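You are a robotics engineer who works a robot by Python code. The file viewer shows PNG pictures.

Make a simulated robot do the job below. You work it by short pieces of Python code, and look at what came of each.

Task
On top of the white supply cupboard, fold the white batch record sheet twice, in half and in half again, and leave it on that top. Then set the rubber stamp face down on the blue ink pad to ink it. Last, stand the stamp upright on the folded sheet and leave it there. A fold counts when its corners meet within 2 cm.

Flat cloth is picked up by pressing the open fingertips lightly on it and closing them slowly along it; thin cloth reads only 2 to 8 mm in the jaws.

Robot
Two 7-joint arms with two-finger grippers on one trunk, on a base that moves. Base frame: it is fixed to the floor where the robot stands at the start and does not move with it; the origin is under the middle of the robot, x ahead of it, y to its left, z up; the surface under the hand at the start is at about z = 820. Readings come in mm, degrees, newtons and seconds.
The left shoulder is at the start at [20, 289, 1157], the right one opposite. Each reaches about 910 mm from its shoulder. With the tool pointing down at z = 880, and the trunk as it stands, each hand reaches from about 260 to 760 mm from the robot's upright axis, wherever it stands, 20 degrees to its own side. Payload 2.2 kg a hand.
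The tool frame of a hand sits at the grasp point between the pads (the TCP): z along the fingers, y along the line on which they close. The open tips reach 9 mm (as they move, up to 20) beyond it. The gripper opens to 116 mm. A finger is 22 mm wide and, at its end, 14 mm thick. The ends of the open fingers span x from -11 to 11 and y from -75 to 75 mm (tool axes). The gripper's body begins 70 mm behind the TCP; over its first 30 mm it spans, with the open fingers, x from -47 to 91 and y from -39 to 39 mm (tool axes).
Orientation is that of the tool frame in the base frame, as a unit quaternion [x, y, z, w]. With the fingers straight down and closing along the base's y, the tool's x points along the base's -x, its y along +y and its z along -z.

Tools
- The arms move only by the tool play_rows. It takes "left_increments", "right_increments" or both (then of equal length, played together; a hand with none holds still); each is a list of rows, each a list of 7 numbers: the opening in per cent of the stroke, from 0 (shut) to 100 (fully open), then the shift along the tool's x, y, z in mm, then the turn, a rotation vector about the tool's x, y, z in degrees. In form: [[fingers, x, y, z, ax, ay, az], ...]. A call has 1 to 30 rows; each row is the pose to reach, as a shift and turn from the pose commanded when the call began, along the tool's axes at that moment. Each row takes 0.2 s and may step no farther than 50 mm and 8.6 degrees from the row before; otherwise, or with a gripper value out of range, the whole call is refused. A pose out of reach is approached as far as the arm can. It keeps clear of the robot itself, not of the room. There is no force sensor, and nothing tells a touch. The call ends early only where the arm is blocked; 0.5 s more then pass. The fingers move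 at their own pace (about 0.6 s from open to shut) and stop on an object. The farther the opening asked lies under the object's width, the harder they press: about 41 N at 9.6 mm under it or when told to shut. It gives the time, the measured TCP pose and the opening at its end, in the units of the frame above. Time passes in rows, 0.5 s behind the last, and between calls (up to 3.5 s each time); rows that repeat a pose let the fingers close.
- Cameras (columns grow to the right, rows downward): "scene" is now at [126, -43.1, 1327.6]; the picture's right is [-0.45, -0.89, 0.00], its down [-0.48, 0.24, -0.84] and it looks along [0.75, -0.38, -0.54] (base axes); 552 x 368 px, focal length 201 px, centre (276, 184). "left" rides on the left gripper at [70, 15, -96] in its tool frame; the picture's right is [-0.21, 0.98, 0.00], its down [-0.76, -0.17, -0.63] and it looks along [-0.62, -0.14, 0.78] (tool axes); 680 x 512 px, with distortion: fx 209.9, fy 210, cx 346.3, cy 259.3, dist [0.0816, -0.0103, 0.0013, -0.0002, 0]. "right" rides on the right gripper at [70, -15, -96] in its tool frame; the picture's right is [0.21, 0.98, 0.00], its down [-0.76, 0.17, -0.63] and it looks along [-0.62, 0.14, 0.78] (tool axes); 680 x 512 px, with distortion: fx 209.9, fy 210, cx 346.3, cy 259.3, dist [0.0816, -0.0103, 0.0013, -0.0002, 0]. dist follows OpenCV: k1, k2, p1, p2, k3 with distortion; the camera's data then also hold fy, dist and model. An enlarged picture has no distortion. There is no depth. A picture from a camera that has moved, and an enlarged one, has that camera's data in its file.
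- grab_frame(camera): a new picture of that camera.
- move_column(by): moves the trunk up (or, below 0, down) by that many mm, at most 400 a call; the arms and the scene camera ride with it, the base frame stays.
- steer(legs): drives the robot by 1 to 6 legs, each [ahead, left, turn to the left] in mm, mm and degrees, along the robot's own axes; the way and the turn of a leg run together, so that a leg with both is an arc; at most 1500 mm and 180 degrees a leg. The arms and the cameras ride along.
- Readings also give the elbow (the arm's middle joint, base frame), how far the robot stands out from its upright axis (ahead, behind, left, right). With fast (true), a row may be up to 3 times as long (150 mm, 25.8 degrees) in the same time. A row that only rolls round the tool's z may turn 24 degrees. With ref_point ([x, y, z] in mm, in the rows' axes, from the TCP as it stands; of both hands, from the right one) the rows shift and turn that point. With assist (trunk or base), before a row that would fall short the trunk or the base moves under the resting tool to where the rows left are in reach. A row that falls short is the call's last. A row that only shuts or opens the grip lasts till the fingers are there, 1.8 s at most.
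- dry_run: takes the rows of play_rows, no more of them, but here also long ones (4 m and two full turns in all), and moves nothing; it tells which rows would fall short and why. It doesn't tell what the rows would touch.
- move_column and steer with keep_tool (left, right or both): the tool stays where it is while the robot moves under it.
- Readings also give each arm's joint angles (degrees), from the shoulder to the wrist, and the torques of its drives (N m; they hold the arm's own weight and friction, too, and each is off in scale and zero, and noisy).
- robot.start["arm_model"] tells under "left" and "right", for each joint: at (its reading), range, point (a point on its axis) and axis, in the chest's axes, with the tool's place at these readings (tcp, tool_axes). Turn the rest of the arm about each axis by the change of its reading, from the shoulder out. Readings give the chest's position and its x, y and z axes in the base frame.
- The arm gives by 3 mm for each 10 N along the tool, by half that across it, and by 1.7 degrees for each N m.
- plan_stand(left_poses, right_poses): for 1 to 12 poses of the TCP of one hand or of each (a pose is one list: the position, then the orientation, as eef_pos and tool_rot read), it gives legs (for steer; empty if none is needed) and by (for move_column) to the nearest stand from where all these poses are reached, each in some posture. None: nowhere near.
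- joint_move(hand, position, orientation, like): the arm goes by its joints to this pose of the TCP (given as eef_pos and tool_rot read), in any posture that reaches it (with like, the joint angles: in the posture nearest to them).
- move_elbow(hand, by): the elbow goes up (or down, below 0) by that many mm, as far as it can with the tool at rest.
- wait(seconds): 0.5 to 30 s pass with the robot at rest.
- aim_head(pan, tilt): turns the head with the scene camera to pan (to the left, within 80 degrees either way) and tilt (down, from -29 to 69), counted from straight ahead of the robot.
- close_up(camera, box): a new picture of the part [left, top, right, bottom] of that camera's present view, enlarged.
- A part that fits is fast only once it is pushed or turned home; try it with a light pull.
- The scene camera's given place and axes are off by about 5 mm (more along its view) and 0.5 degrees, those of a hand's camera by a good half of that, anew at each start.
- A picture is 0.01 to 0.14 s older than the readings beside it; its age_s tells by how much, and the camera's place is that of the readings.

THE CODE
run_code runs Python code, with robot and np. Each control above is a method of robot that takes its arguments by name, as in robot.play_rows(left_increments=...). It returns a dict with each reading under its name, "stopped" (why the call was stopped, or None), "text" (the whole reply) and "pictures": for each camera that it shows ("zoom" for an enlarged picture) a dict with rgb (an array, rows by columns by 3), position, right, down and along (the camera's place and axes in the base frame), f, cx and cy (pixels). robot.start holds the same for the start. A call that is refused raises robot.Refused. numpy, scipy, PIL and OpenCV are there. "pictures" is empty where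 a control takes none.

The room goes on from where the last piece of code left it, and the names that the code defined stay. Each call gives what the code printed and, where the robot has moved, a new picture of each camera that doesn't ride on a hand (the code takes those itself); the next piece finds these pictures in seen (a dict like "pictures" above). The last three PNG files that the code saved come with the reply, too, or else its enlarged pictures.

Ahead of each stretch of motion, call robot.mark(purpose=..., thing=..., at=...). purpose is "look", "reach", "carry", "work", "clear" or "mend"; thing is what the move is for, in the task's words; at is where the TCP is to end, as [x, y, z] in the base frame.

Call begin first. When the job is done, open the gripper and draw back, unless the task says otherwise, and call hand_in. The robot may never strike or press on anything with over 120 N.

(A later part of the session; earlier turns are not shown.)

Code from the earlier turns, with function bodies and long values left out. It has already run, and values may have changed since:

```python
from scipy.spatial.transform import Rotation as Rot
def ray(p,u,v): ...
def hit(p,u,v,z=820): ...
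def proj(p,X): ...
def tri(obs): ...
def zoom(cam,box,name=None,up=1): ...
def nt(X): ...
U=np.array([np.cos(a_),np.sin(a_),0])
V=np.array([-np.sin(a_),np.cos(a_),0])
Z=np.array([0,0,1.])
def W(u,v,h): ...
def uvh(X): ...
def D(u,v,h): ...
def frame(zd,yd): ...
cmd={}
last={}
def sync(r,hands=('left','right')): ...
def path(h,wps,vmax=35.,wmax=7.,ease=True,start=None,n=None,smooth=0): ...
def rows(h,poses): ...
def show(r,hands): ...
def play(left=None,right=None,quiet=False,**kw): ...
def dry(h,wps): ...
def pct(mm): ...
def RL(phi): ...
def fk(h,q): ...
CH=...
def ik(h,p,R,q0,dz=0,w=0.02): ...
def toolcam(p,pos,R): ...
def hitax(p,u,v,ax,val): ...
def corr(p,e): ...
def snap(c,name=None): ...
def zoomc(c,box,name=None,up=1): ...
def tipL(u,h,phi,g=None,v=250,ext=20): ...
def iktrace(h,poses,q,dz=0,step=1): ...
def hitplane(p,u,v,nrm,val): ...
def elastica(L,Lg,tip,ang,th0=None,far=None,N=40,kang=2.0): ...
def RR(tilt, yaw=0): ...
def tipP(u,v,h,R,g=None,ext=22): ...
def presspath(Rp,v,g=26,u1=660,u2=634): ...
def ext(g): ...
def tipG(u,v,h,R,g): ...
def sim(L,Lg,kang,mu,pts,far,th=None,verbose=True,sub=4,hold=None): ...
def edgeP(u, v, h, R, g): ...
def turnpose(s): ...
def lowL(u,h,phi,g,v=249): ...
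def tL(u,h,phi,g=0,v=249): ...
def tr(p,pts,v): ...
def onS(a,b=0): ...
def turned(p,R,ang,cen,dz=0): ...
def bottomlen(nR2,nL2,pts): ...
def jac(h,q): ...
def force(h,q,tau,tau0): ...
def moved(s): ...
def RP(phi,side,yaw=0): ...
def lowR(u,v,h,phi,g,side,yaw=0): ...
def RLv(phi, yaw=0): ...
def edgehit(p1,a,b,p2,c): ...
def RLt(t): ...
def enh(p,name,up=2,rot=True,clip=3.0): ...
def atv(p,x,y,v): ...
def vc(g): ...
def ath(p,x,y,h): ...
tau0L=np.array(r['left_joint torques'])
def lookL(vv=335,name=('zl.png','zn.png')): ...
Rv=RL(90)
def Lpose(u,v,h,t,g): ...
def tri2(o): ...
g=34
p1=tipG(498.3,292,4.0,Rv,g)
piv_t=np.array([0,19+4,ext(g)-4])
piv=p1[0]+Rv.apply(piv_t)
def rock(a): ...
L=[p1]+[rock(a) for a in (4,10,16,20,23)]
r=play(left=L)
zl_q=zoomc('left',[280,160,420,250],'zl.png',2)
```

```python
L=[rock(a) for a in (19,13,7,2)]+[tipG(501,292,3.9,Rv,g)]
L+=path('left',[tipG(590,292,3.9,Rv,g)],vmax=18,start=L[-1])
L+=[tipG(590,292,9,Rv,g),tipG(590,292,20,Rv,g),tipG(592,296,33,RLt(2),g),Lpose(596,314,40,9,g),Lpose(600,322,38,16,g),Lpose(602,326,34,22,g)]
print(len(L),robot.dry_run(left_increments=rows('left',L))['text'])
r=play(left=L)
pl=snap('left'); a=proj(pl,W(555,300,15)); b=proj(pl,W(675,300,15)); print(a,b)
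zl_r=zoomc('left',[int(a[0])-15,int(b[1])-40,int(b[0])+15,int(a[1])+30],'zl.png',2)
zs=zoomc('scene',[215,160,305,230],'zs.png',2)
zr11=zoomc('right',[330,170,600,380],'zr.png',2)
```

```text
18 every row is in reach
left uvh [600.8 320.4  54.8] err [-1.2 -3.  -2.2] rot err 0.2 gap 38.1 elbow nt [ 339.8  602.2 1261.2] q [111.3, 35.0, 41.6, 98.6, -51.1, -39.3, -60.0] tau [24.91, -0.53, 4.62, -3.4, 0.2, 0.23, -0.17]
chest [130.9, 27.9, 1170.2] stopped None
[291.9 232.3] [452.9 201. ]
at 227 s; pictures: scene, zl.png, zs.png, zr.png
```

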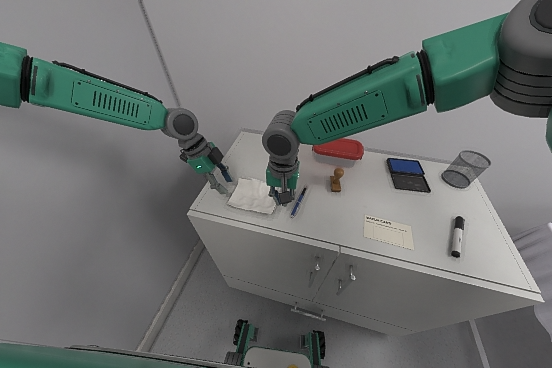

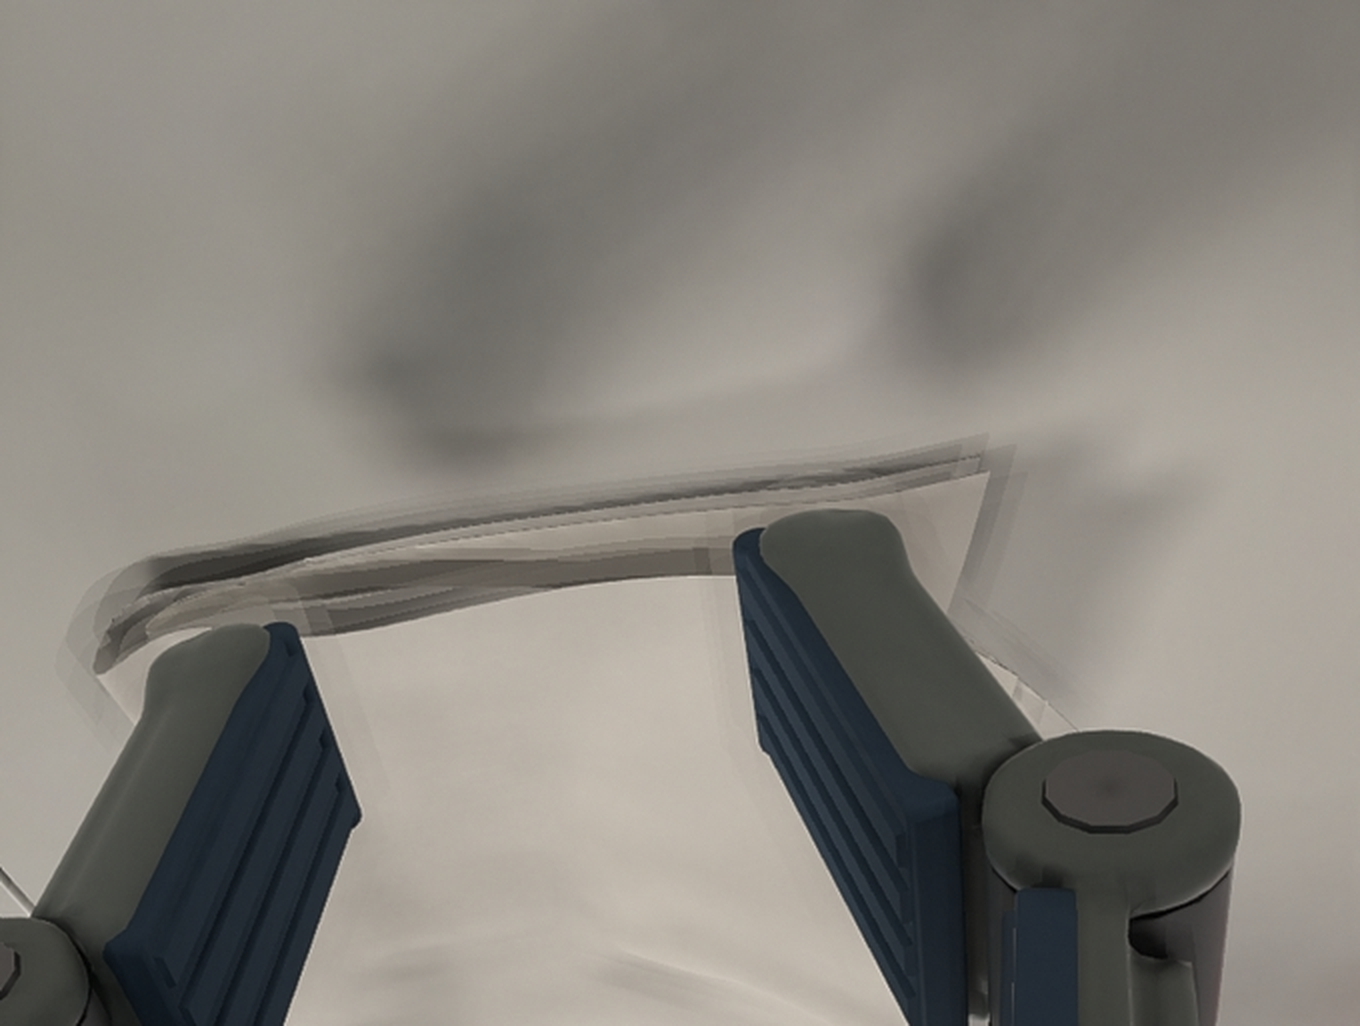

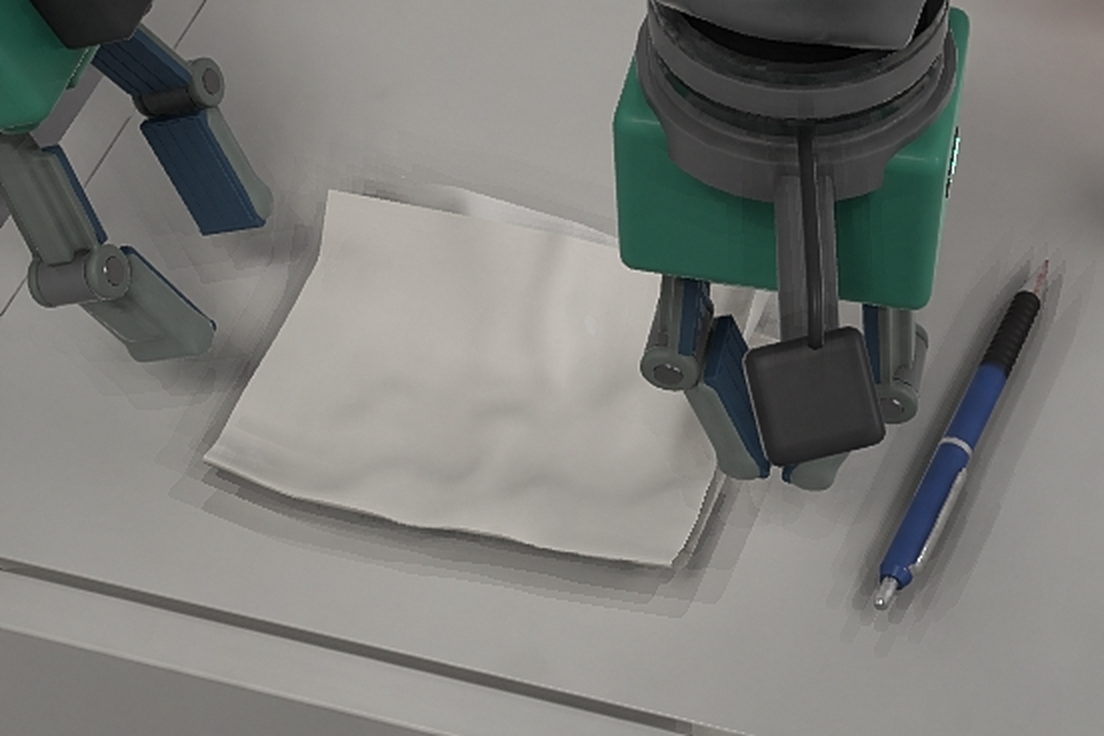

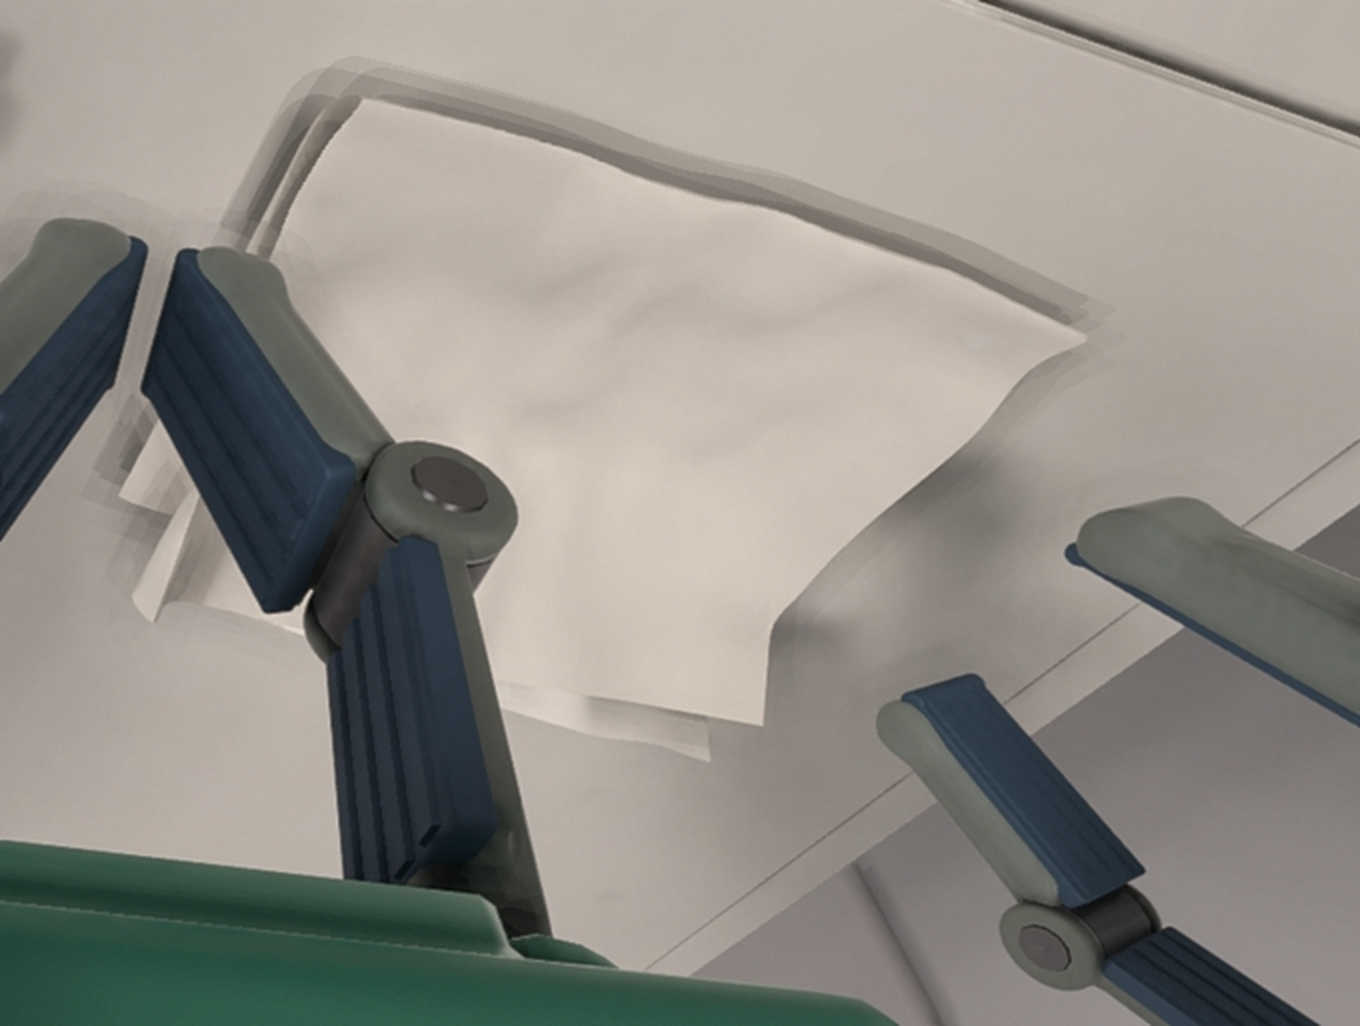

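```python
zc4=zoomc('left',[405,170,470,235]); enh(zc4,'zc.png')
zn8=zoomc('left',[275,200,345,250]); enh(zn8,'zn.png')
zs3=zoomc('scene',[226,168,266,196]); enh(zs3,'zs.png')
for n,o in dict(L4=[(zs,329/2,190/2),(zr11,764/2,726/2)],nose=[(zl_r,97/2,672/2),(zs,204/2,460/2),(zr11,1086/2,340/2)],noseR=[(zs,673/2,566/2),(zr11,362/2,98/2)],L4bend=[(zs,320/2,258/2),(zr11,773/2,625/2)]).items():
    X,e=tri(o); print(n,uvh(X),e)
for n,x,y in [('L1',982,454),('L2',989,471)]: print(n,[atv(zl_r,x/2,y/2,v) for v in (294,297,300,303)])
print('botR',ath(zr11,119/2,496/2,5),'ridge',ath(zr11,156/2,621/2,28))
```

```text
L4 [647.2 293.6  30.2] [0.3, 0.3]
nose [552.4 301.2  15.7] [1.3, 1.6, 0.3]
noseR [536.5 161.9  23.3] [0.2, 0.2]
L4bend [632.2 293.9  14.5] [0.0, 0.0]
L1 [array([650.9, 294. ,   4.3]), array([650.1, 297. ,   6.9]), array([649.3, 300. ,   9.5]), array([648.5, 303. ,  12. ])]
L2 [array([651.1, 294. ,   6.8]), array([650.3, 297. ,   9.3]), array([649.5, 300. ,  11.8]), array([648.7, 303. ,  14.4])]
botR [634.3 147.3   5. ] ridge [645.2 157.5  28. ]
at 227 s; pictures: zc.png, zn.png, zs.png
```

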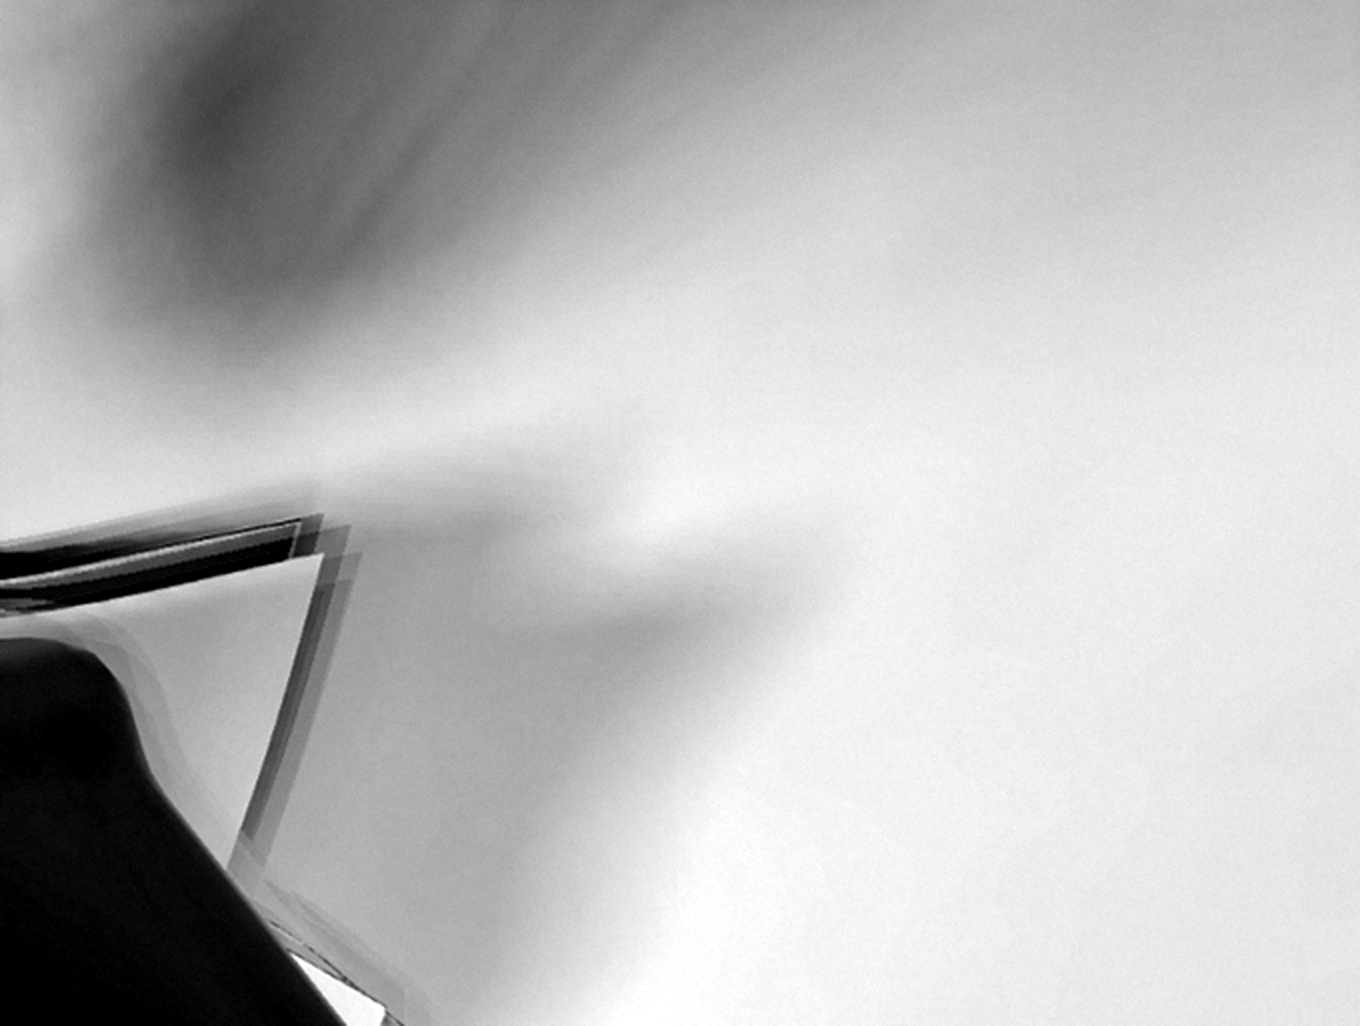

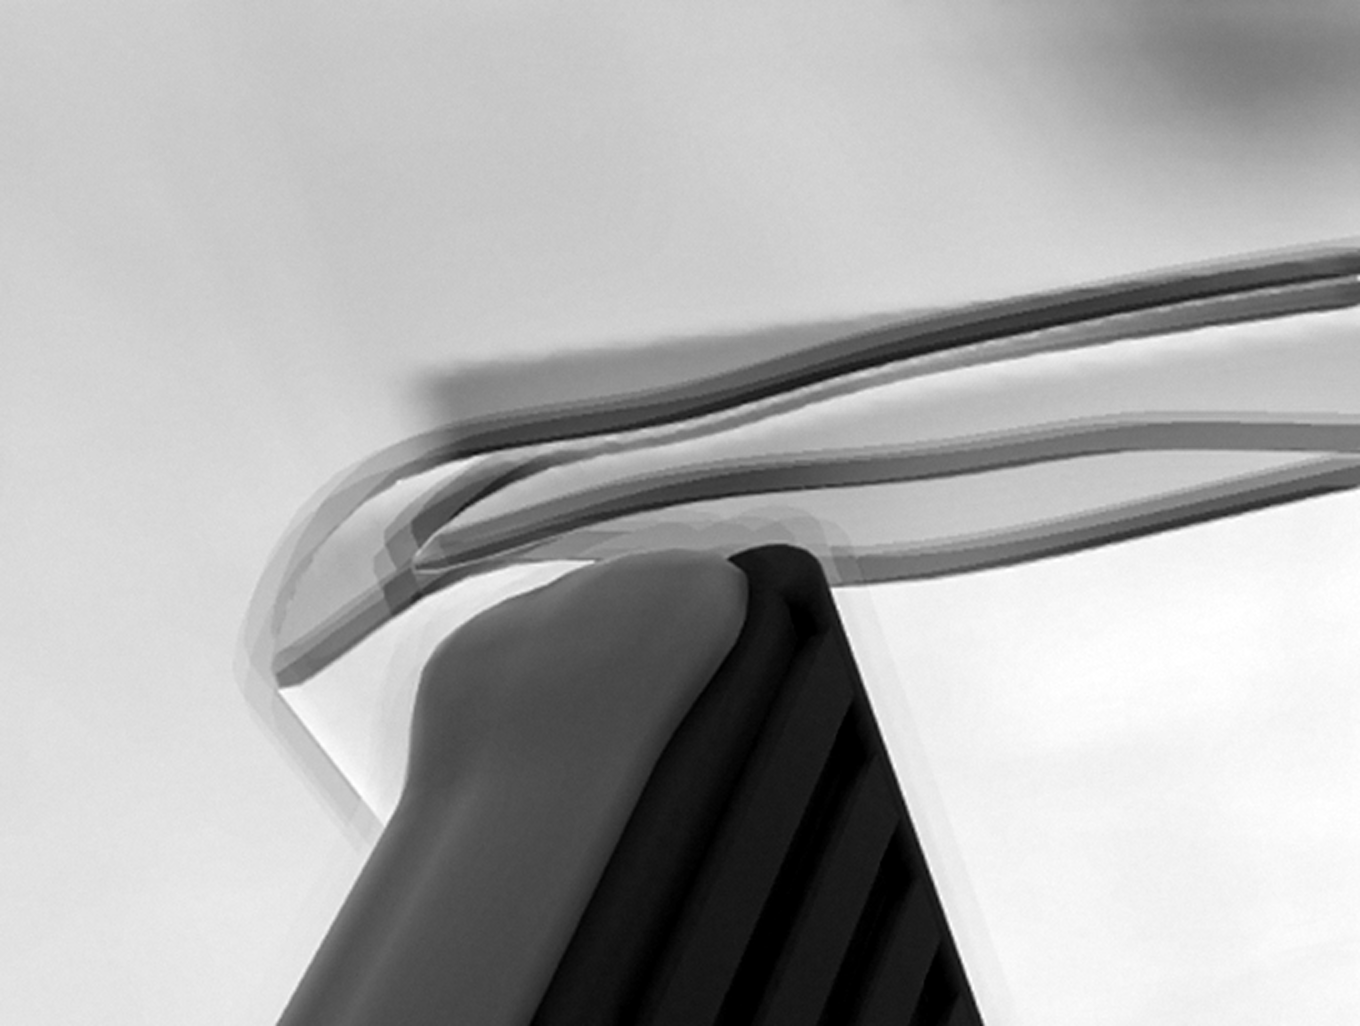

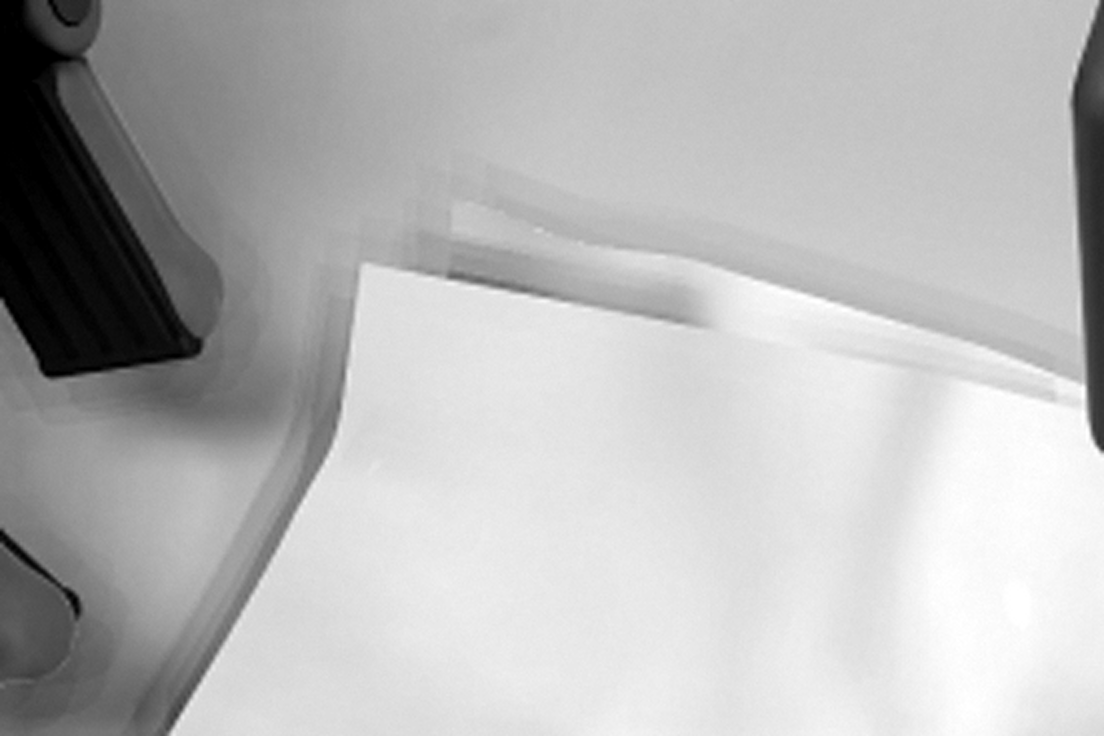

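```python
for n,o in dict(L3=[(zs3,452/2,202/2),(zr11,710/2,761/2)],L4=[(zs3,361/2,263/2),(zr11,764/2,726/2),(zc4,386/2,1008/2)],L3e=[(zs3,695/2,258/2),(zr11,590/2,730/2)]).items():
    X,e=tri(o); print(n,uvh(X),e)
print('L1',[atv(zc4,300/2,523/2,v) for v in (293,295,297)],'L2',[atv(zc4,324/2,554/2,v) for v in (293,295,297)])
print('outer'); 
for x,y in [(1360,275),(1000,335),(700,415),(470,455),(380,490),(290,580),(275,685),(420,598),(520,565),(850,586),(1000,570),(1360,485)]: print((x,y),[atv(zn8,x/2,y/2,v) for v in (298,301)])
print('inner')
for x,y in [(1360,305),(900,380),(680,440),(540,470),(415,570),(600,520),(800,487),(1150,450)]: print((x,y),[atv(zn8,x/2,y/2,v) for v in (295,298)])
```

```text
L3 [656.1 284.2  34.4] [0.4, 0.4]
L4 [647.2 293.1  31.3] [1.0, 0.6, 1.5]
L3e [649.9 251.4  36.4] [0.3, 0.3]
L1 [array([650.8, 293. ,   3.9]), array([650.3, 295. ,   5.6]), array([649.8, 297. ,   7.3])] L2 [array([651.5, 293. ,   6.1]), array([651. , 295. ,   7.8]), array([650.4, 297. ,   9.5])]
outer
(1360, 275) [array([598.3, 298. ,   4.1]), array([598.7, 301. ,   6.7])]
(1000, 335) [array([583.1, 298. ,   3.5]), array([583.9, 301. ,   6.2])]
(700, 415) [array([570.1, 298. ,   4.6]), array([571.2, 301. ,   7.2])]
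(470, 455) [array([560. , 298. ,   4.3]), array([561.3, 301. ,   7. ])]
(380, 490) [array([556.1, 298. ,   5.2]), array([557.5, 301. ,   7.9])]
(290, 580) [array([552.3, 298. ,   9.1]), array([553.8, 301. ,  11.6])]
(275, 685) [array([551.9, 298. ,  14.4]), array([553.4, 301. ,  16.8])]
(420, 598) [array([558.1, 298. ,  11.3]), array([559.4, 301. ,  13.8])]
(520, 565) [array([562.4, 298. ,  10.6]), array([563.6, 301. ,  13.1])]
(850, 586) [array([576.5, 298. ,  14.9]), array([577.4, 301. ,  17.3])]
(1000, 570) [array([582.7, 298. ,  15.5]), array([583.5, 301. ,  17.9])]
(1360, 485) [array([597.4, 298. ,  14.7]), array([597.9, 301. ,  17.1])]
inner
(1360, 305) [array([597.7, 295. ,   3. ]), array([598.1, 298. ,   5.6])]
(900, 380) [array([577.9, 295. ,   2.2]), array([578.8, 298. ,   4.8])]
(680, 440) [array([568.2, 295. ,   3.1]), array([569.3, 298. ,   5.7])]
(540, 470) [array([561.9, 295. ,   3.2]), array([563.2, 298. ,   5.8])]
(415, 570) [array([556.4, 295. ,   7.3]), array([557.8, 298. ,   9.8])]
(600, 520) [array([564.6, 295. ,   6.5]), array([565.8, 298. ,   9.1])]
(800, 487) [array([573.4, 295. ,   6.8]), array([574.4, 298. ,   9.4])]
(1150, 450) [array([588.5, 295. ,   8.4]), array([589.1, 298. ,  10.9])]
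at 227 s; pictures: none, as the robot has not moved
```

```python
r=last['r']; dz=r['chest position'][2]-CH[0][2]
def Ry(yaw,a=0):  # left tool, closing axis (+y) at yaw from u, rocked by a so that the +y finger sinks
    return Rot.from_rotvec([0,0,np.radians(yaw)])*RL(90+a)
g=36
e=np.array([650.5,294.5]); N0=np.array([np.cos(np.radians(-6)),np.sin(np.radians(-6))]); T0=np.array([N0[1],-N0[0]])
c0=e+N0*(-1-20.2)+T0*14; print('centre',c0)
N1=np.array([np.cos(np.radians(86)),np.sin(np.radians(86))]); T1=np.array([N1[1],-N1[0]])
def edge_v(u): return 412.6-0.0705*(u-525.2)
for ue in (570,610):
    E1=np.array([ue,edge_v(ue)]); c1=E1+N1*(18-21.2); print('end centre',c1)
    P=[tipG(*c0,4,Ry(-6),g)]
    P+=path('left',[tipG(*c1,4,Ry(86),g)],start=P[0],wmax=7.5)
    q=iktrace('left',P,np.array(r['left_joint angles']),dz,7)
    pv=np.array([0,-24,ext(g)-4]); piv=P[-1][0]+Ry(86).apply(pv)
    iktrace('left',[(piv-Ry(86,a).apply(pv),Ry(86,a),g) for a in (6,12,18,24,28)],q,dz,2)
    print('wrist',nt(piv-Ry(86,28).apply(pv+[0,0,207])))
```

```text
centre [628.  282.8]
end centre [569.8 406.2]
0 [111.   12.5  35.   88.9 -58.7 -44.5 -48. ] 0.0 [ 408.2  480.3 1276.3]
7 [118.1  13.6  22.6  97.2 -51.  -34.6  -9.6] 0.0 [ 390.2  490.4 1313.5]
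14 [123.3  12.9  10.  103.2 -38.3 -25.4  21.7] 0.0 [ 376.2  490.4 1341. ]
0 [121.8  20.1  13.3 102.1 -37.5 -27.2  16.4] 0.0 [ 364.   531.3 1327. ]
2 [117.   33.1  21.3  98.6 -34.4 -32.3   5.2] 0.0 [ 335.3  598.9 1286.4]
4 [110.9  41.6  29.   94.6 -29.9 -37.6  -4.4] 0.0 [ 312.4  636.7 1246.4]
wrist [ 537.6  549.6 1010. ]
end centre [609.8 403.4]
0 [111.   12.5  35.   88.9 -58.7 -44.5 -48. ] 0.0 [ 408.2  480.3 1276.3]
7 [116.   13.7  24.4  92.4 -49.9 -37.5 -12. ] 0.0 [ 394.9  490.9 1302.2]
14 [119.7  13.7  13.6  94.3 -37.2 -31.7  19.4] 0.0 [ 385.1  494.6 1320.7]
0 [118.   19.9  17.1  93.1 -35.9 -33.1  14.1] 0.0 [ 374.7  529.9 1307. ]
2 [112.9  31.   25.3  89.6 -31.9 -37.5   3.1] 0.0 [ 351.5  587.9 1269.2]
4 [106.9  38.1  32.8  85.5 -27.1 -42.4  -6.2] 0.0 [ 333.5  620.5 1232.5]
wrist [ 577.7  549.8 1010. ]
at 227 s; pictures: none, as the robot has not moved
```

```python
off=np.array([1.3,2.0])
c0=e+N0*(-21.2)+T0*16+off
ue=592; E1=np.array([ue,edge_v(ue)]); c1=E1+N1*(-3.2-3)+off*np.array([1,.7])
Ra=Ry(-6)
L=path('left',[Lpose(612,312,46,12,g),tipG(*(c0-6*N0),46,Ry(-5),g),tipG(*(c0-5.5*N0),38,Ra,g)],vmax=20,smooth=1)
L+=[tipG(*(c0-k*N0),h,Ra,g) for k,h in [(4.5,32),(2.5,26),(1,19),(0,12),(0,6.5),(0,3.9)]]
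n1=len(L)
L+=path('left',[tipG(*c1,3.9,Ry(86),g)],start=L[-1],wmax=7.3)
print(n1,len(L),robot.dry_run(left_increments=rows('left',L))['text'])
robot.mark(purpose='mend',thing='batch record sheet (bend the curled corners back over the left edge)',at=[float(x) for x in L[-1][0]])
r=play(left=L)
print('FL',force('left',np.array(r['left_joint angles']),r['left_joint torques'],tau0L))
pl=snap('left','l.png')
zl_s=zoomc('left',[270,150,450,270],'zl.png',2)
zs=zoomc('scene',[180,150,270,220],'zs.png',2)
```

```text
12 27 every row is in reach
left uvh [593.  400.5  24.7] err [ 0.1 -2.6  0.4] rot err 0.6 gap 39.8 elbow nt [ 377.2  496.2 1334.5] q [122.2, 14.2, 12.9, 99.7, -39.6, -28.9, 22.6] tau [22.33, -1.41, -0.57, -3.23, -0.05, -0.02, -0.28]
chest [130.2, 29.0, 1169.4] stopped None
FL [-1.5 -6.7  2.3]
at 233 s; pictures: scene, l.png, zl.png, zs.png
```

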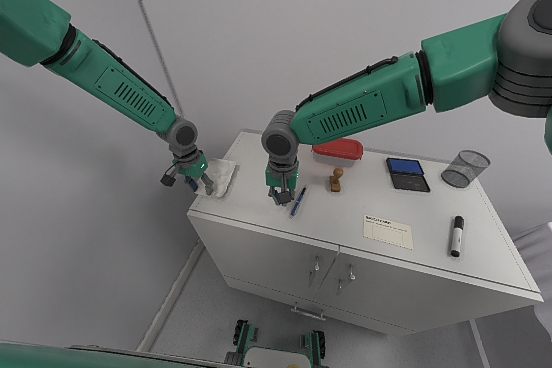

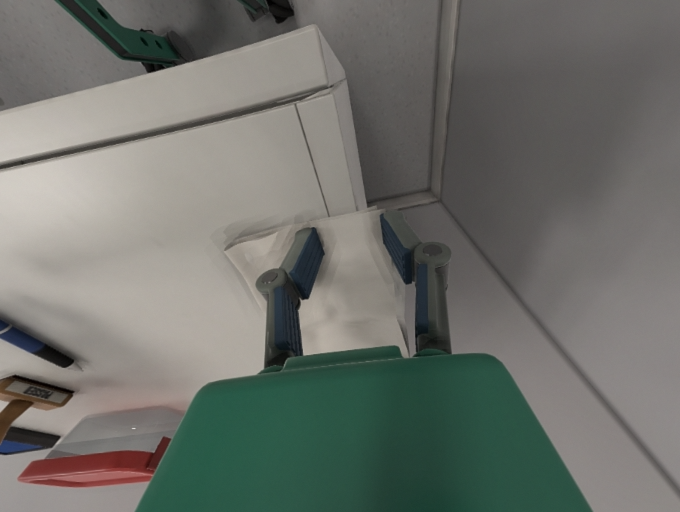

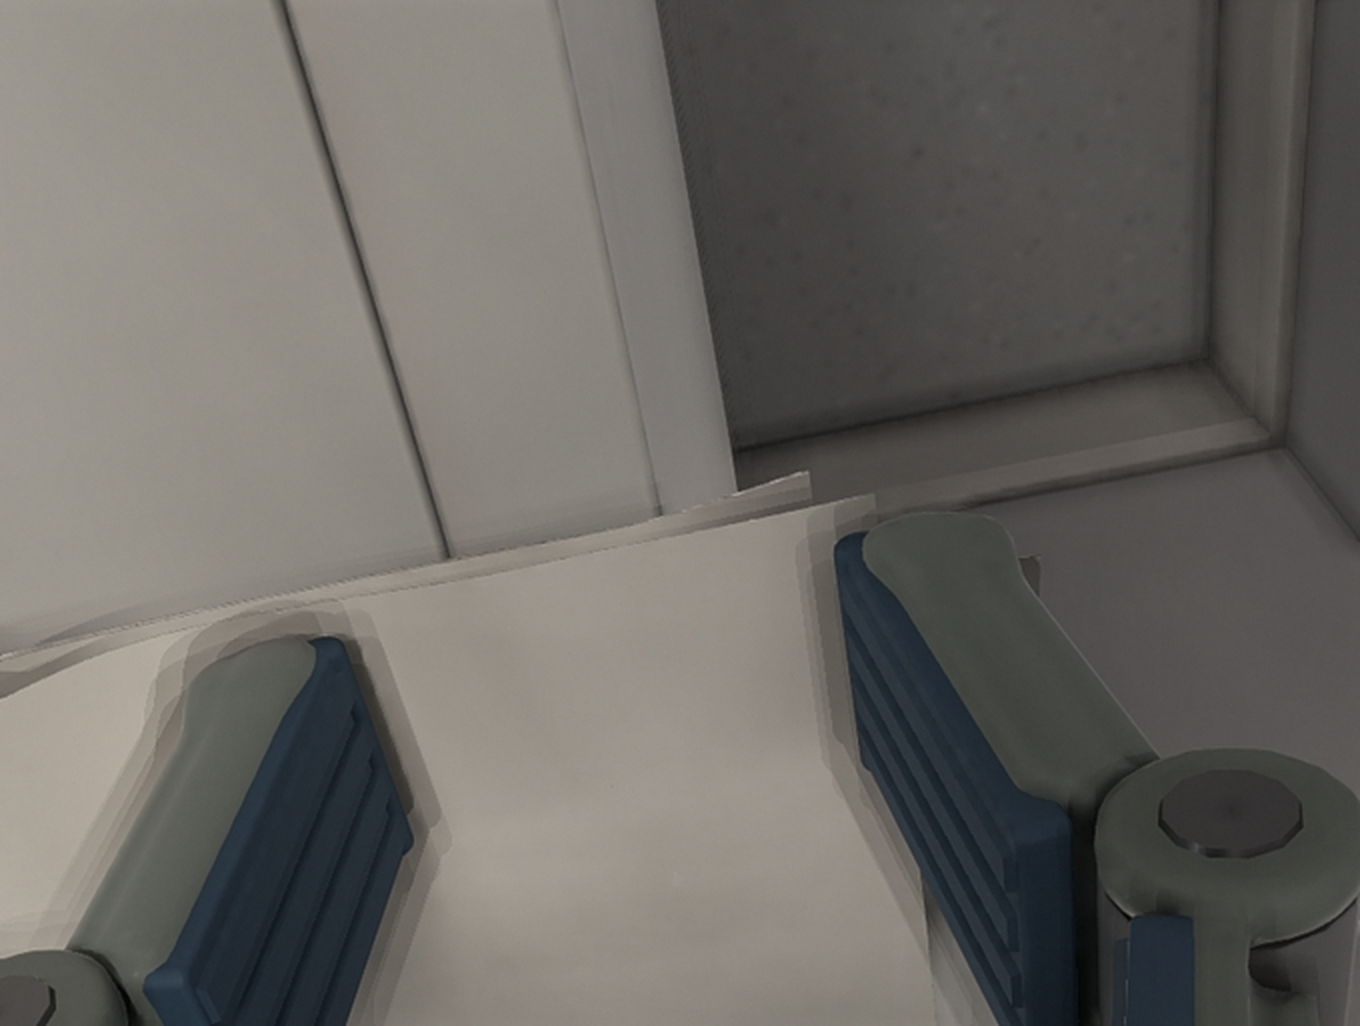

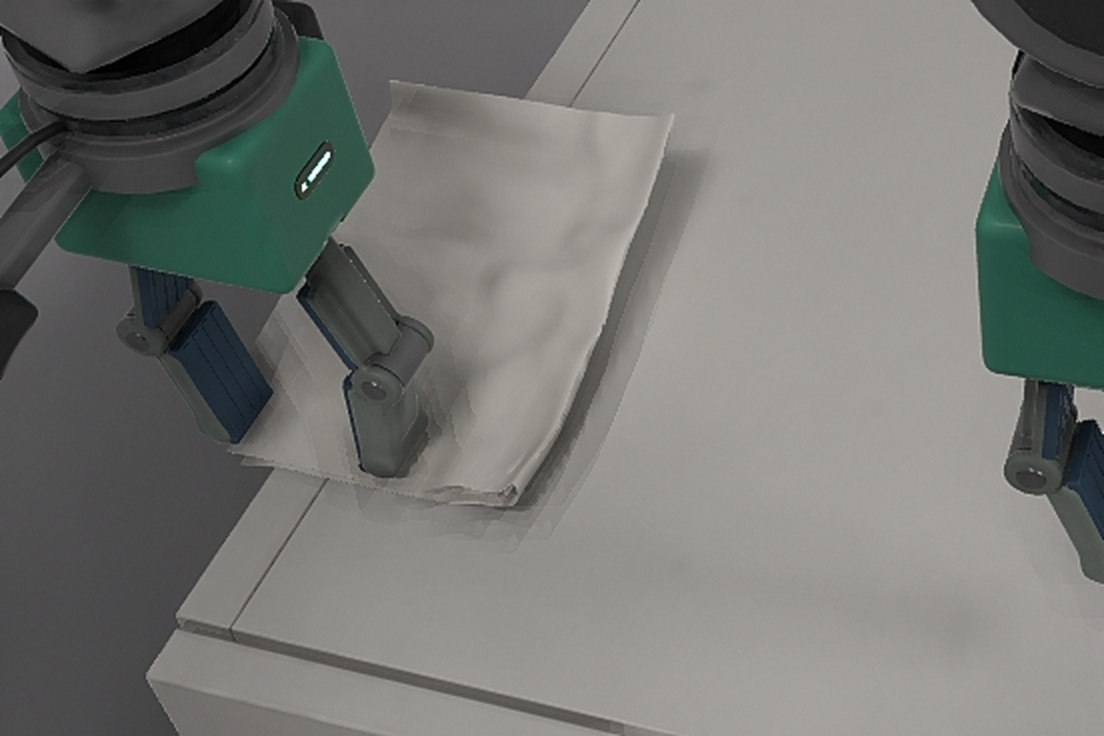

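```python
Eg=ath(zl_s,661/2,515/2,1.7); print('edge',Eg, ath(zl_s,560/2,10/2,1.7))
def sN(X): return (np.array(X[:2])-Eg[:2])@N1,(np.array(X[:2])-Eg[:2])@T1
for n,x,y,h in [('L1',810,472,4),('L4',875,495,5),('L3',1042,557,4),('outer face',836,545,6.5),('inner face',343,642,6.5)]:
    X=ath(zl_s,x/2,y/2,h); print(n,X,np.round(sN(X),1))
pm=uvh(np.array(r['left_eef_pos'])); print('centre',np.round(sN(pm),1))
```

```text
edge [580.2 410.6   1.7] [543.  413.2   1.7]
L1 [578.7 422.8   4. ] [12.1 -2.4]
L4 [581.5 427.3   5. ] [16.7  0.1]
L3 [591.  439.3   4. ] [29.4  8.8]
outer face [584.1 423.6   6.5] [13.2  2.9]
inner face [581.7 383.1   6.5] [-27.3   3.4]
centre [-9.1 13.4]
at 233 s; pictures: none, as the robot has not moved
```

```python
Nw=N1[0]*U+N1[1]*V
gap0=39.8; g0=36
piv0=cmd['left'][0]+Ry(86).apply([0,-(gap0/2+4),ext(g0)-4])
def bend(s_in,s_out,d,dh=-0.4):
    dx=s_out-s_in; dy=4+d
    ln=np.hypot(dx,dy); y=np.sqrt(ln**2-2.5**2); gap=y-5
    a=np.degrees(np.arctan2(dy,dx)-np.arctan2(2.5,y)); gg=g0+(gap-gap0)/1.16
    R=Ry(86,a); piv=piv0+(s_in+31.2)*Nw+dh*Z
    return (piv-R.apply([0,-(gap/2+4),ext(gg)-4]),R,gg),round(gap,1),round(a,1)
for x in [(-31.2,13.6,-1.5),(-28,16.8,-1.5),(-28,11.5,2),(-28,11,6),(-28,10.3,10)]: print(bend(*x)[1:])
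def fixg(ps,gs): return [(p[0],p[1],g_) for p,g_ in zip(ps,gs)]
B=[bend(*x)[0] for x in [(-28,16.8,-1.5),(-28,11.9,1),(-28,11.3,5.5),(-28,10.3,10)]]
L=fixg(B,[g0,B[-1][2],B[-1][2],B[-1][2]])
print([round(b[2],1) for b in B])
r=play(left=L)
print('FL',force('left',np.array(r['left_joint angles']),r['left_joint torques'],tau0L))
zl_t=zoomc('left',[290,170,440,260],'zl.png',2)
zs=zoomc('scene',[180,150,270,220],'zs.png',2)
```

```text
(np.float64(39.8), np.float64(0.0))
(np.float64(39.8), np.float64(0.0))
(np.float64(34.9), np.float64(5.0))
(np.float64(35.2), np.float64(10.8))
(np.float64(35.7), np.float64(16.6))
[np.float64(36.0), np.float64(32.0), np.float64(32.2), np.float64(32.5)]
left uvh [591.1 407.9  17.3] err [-2.1 -0.1  0.4] rot err 0.3 gap 36.8 elbow nt [ 344.1  587.7 1286.2] q [116.4, 31.3, 22.9, 95.7, -35.3, -34.1, 7.4] tau [19.95, -2.54, 1.16, -2.43, -0.03, -0.27, -0.34]
chest [129.4, 30.2, 1168.7] stopped None
FL [ 1.4 -3.1  3.7]
at 234 s; pictures: scene, zl.png, zs.png
```

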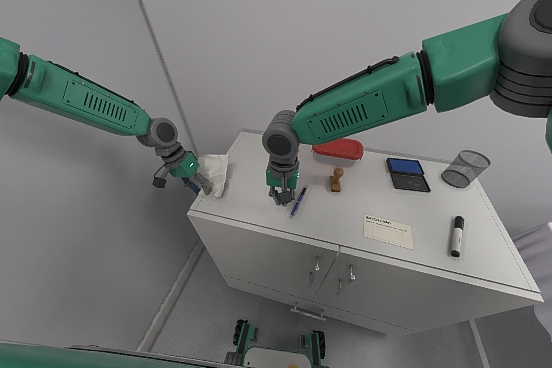

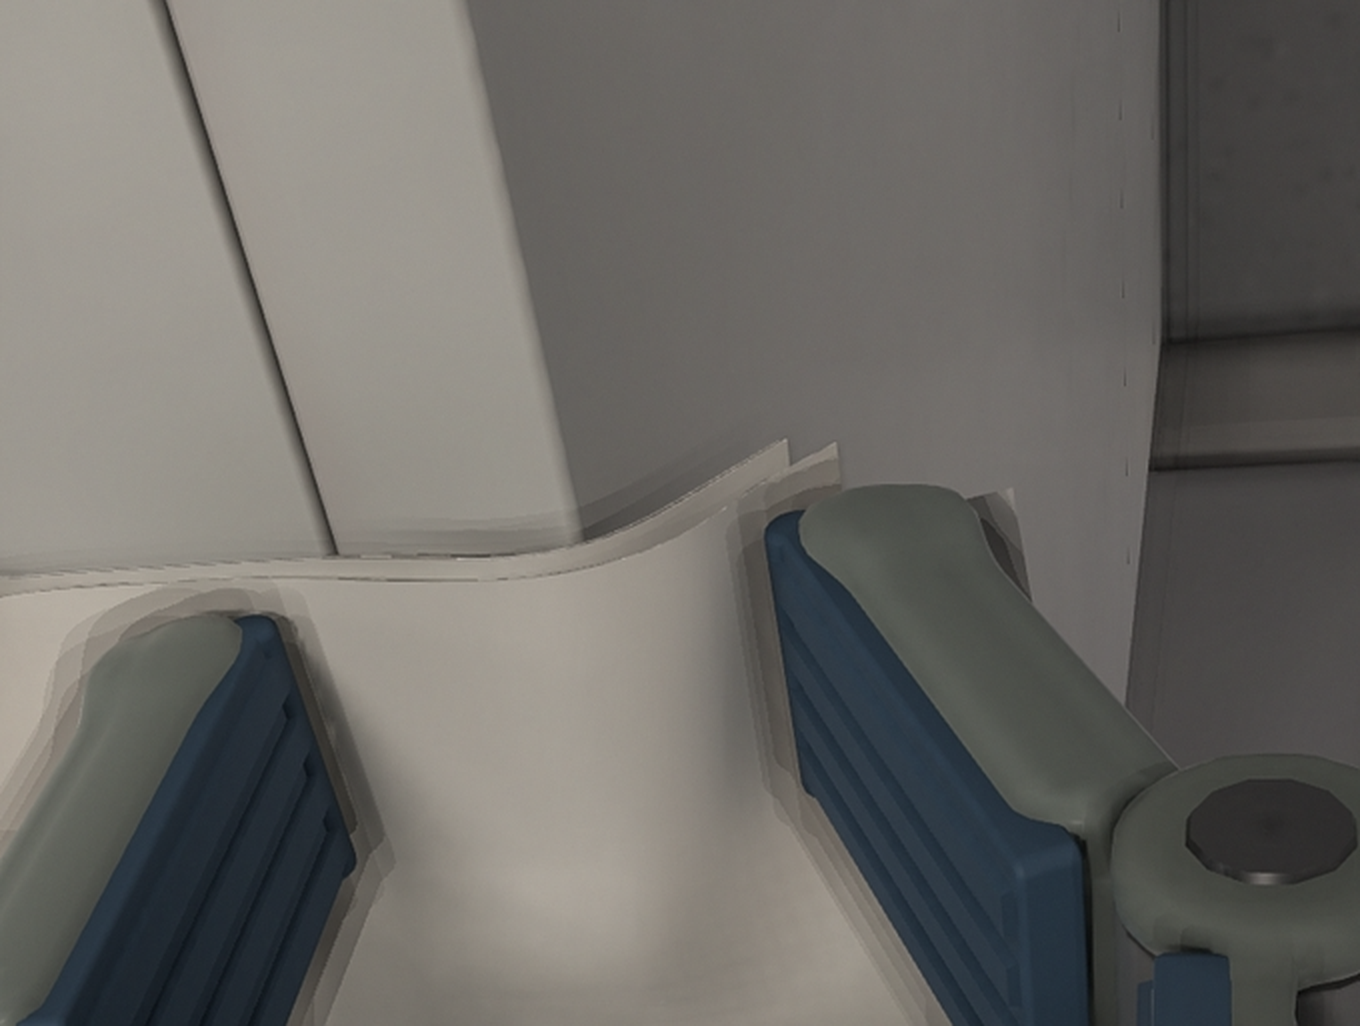

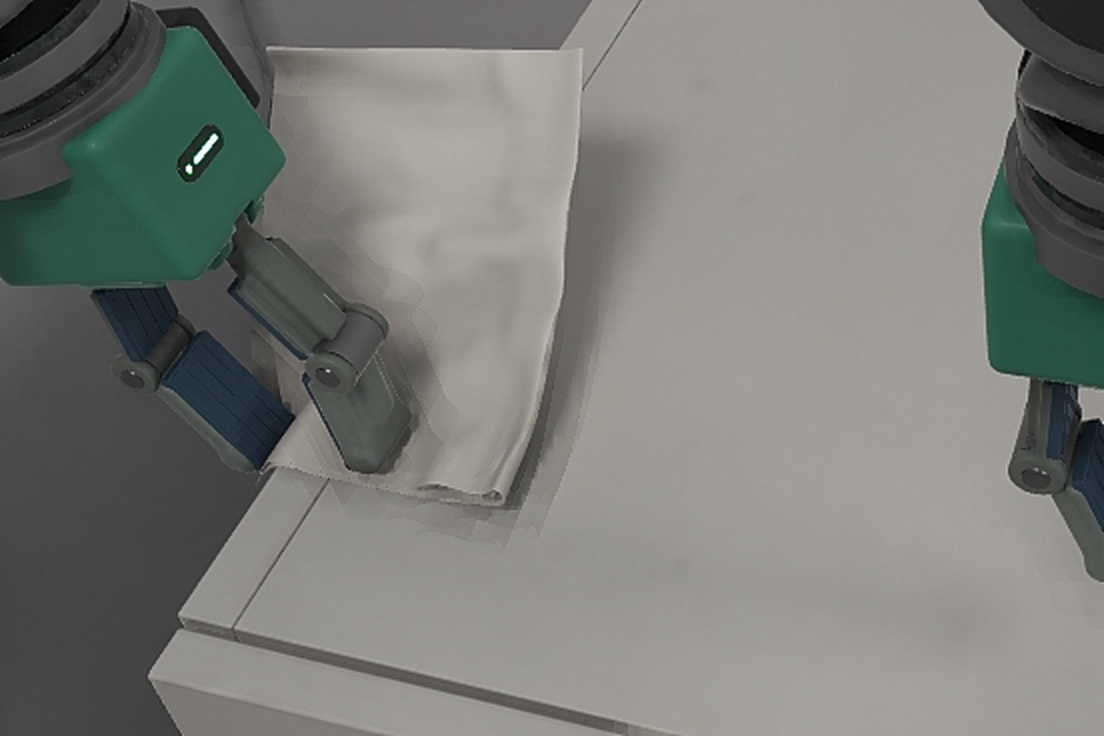

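```python
Tw=T1[0]*U+T1[1]*V
def prof(p,x,y,t):
    X=uvh(hitplane(p,x/2,y/2,Tw,W(Eg[0],Eg[1],0)@Tw+t)); return np.round([sN(X)[0],X[2]],1)
print('edge',sN(ath(zl_t,581/2,535/2,1.7)))
for x,y in [(100,585),(300,577),(480,580),(560,574),(640,551),(725,508),(836,443)]: print('L4',[prof(zl_t,x,y,t) for t in (-3,-1,1)])
for x,y in [(340,555),(500,557),(600,538),(700,489),(786,438)]: print('L1',[prof(zl_t,x,y,t) for t in (-5,-3)])
print('L3',[prof(zl_t,1014,489,t) for t in (6,8)],'finger',[prof(zl_t,768,525,t) for t in (0,2)])
```

```text
edge (np.float64(-1.3328903270008747), np.float64(-1.4401930530438616))
L4 [array([-33.1,   8. ]), array([-35.6,   4.6]), array([-38.1,   1.3])]
L4 [array([-18.2,   8. ]), array([-20.2,   4.7]), array([-22.2,   1.3])]
L4 [array([-5.5,  9.3]), array([-7.,  6.]), array([-8.5,  2.6])]
L4 [array([-0.4,  9. ]), array([-1.7,  5.6]), array([-3.1,  2.3])]
L4 [array([4.1, 6.7]), array([2.9, 3.2]), array([ 1.7, -0.2])]
L4 [array([8.4, 2. ]), array([ 7.3, -1.6]), array([ 6.3, -5.2])]
L4 [array([14. , -5.5]), array([13.1, -9.3]), array([ 12.3, -13.2])]
L1 [array([-14.5,   9. ]), array([-16.4,   5.5])]
L1 [array([-3.5, 10.1]), array([-5. ,  6.6])]
L1 [array([2.4, 8.4]), array([1.1, 4.9])]
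L1 [array([7.4, 3.1]), array([ 6.2, -0.6])]
L1 [array([11.5, -2.7]), array([10.6, -6.6])]
L3 [array([ 23.5, -14.7]), array([ 23.1, -18.3])] finger [array([10.1, -1. ]), array([ 9.1, -4.5])]
at 234 s; pictures: none, as the robot has not moved
```

```python
X=[(-31.5,10.3,9.5),(-35,10.3,9),(-38.5,10,10.5),(-42,9.8,12.3),(-45.3,9.6,13.5)]
B=[bend(*x) for x in X]; print([b[1:] for b in B])
L=[b[0] for b in B]
r=play(left=L)
print('FL',force('left',np.array(r['left_joint angles']),r['left_joint torques'],tau0L))
zl_u=zoomc('left',[290,160,450,256],'zl.png',2)
zs=zoomc('scene',[180,150,270,220],'zs.png',2)
```

```text
[(np.float64(38.9), np.float64(14.6)), (np.float64(42.1), np.float64(13.0)), (np.float64(45.6), np.float64(13.8)), (np.float64(49.2), np.float64(14.8)), (np.float64(52.6), np.float64(15.2))]
left uvh [590.6 397.9  13.9] err [-2.  -0.7 -1.3] rot err 0.8 gap 56.3 elbow nt [ 347.5  577.7 1286.3] q [116.5, 29.2, 22.1, 96.6, -35.4, -32.3, 9.2] tau [22.02, -1.92, 2.45, -3.62, 0.07, 0.05, -0.35]
chest [129.6, 28.7, 1169.8] stopped None
FL [-0.2 -3.4  0.1]
at 237 s; pictures: scene, zl.png, zs.png
```

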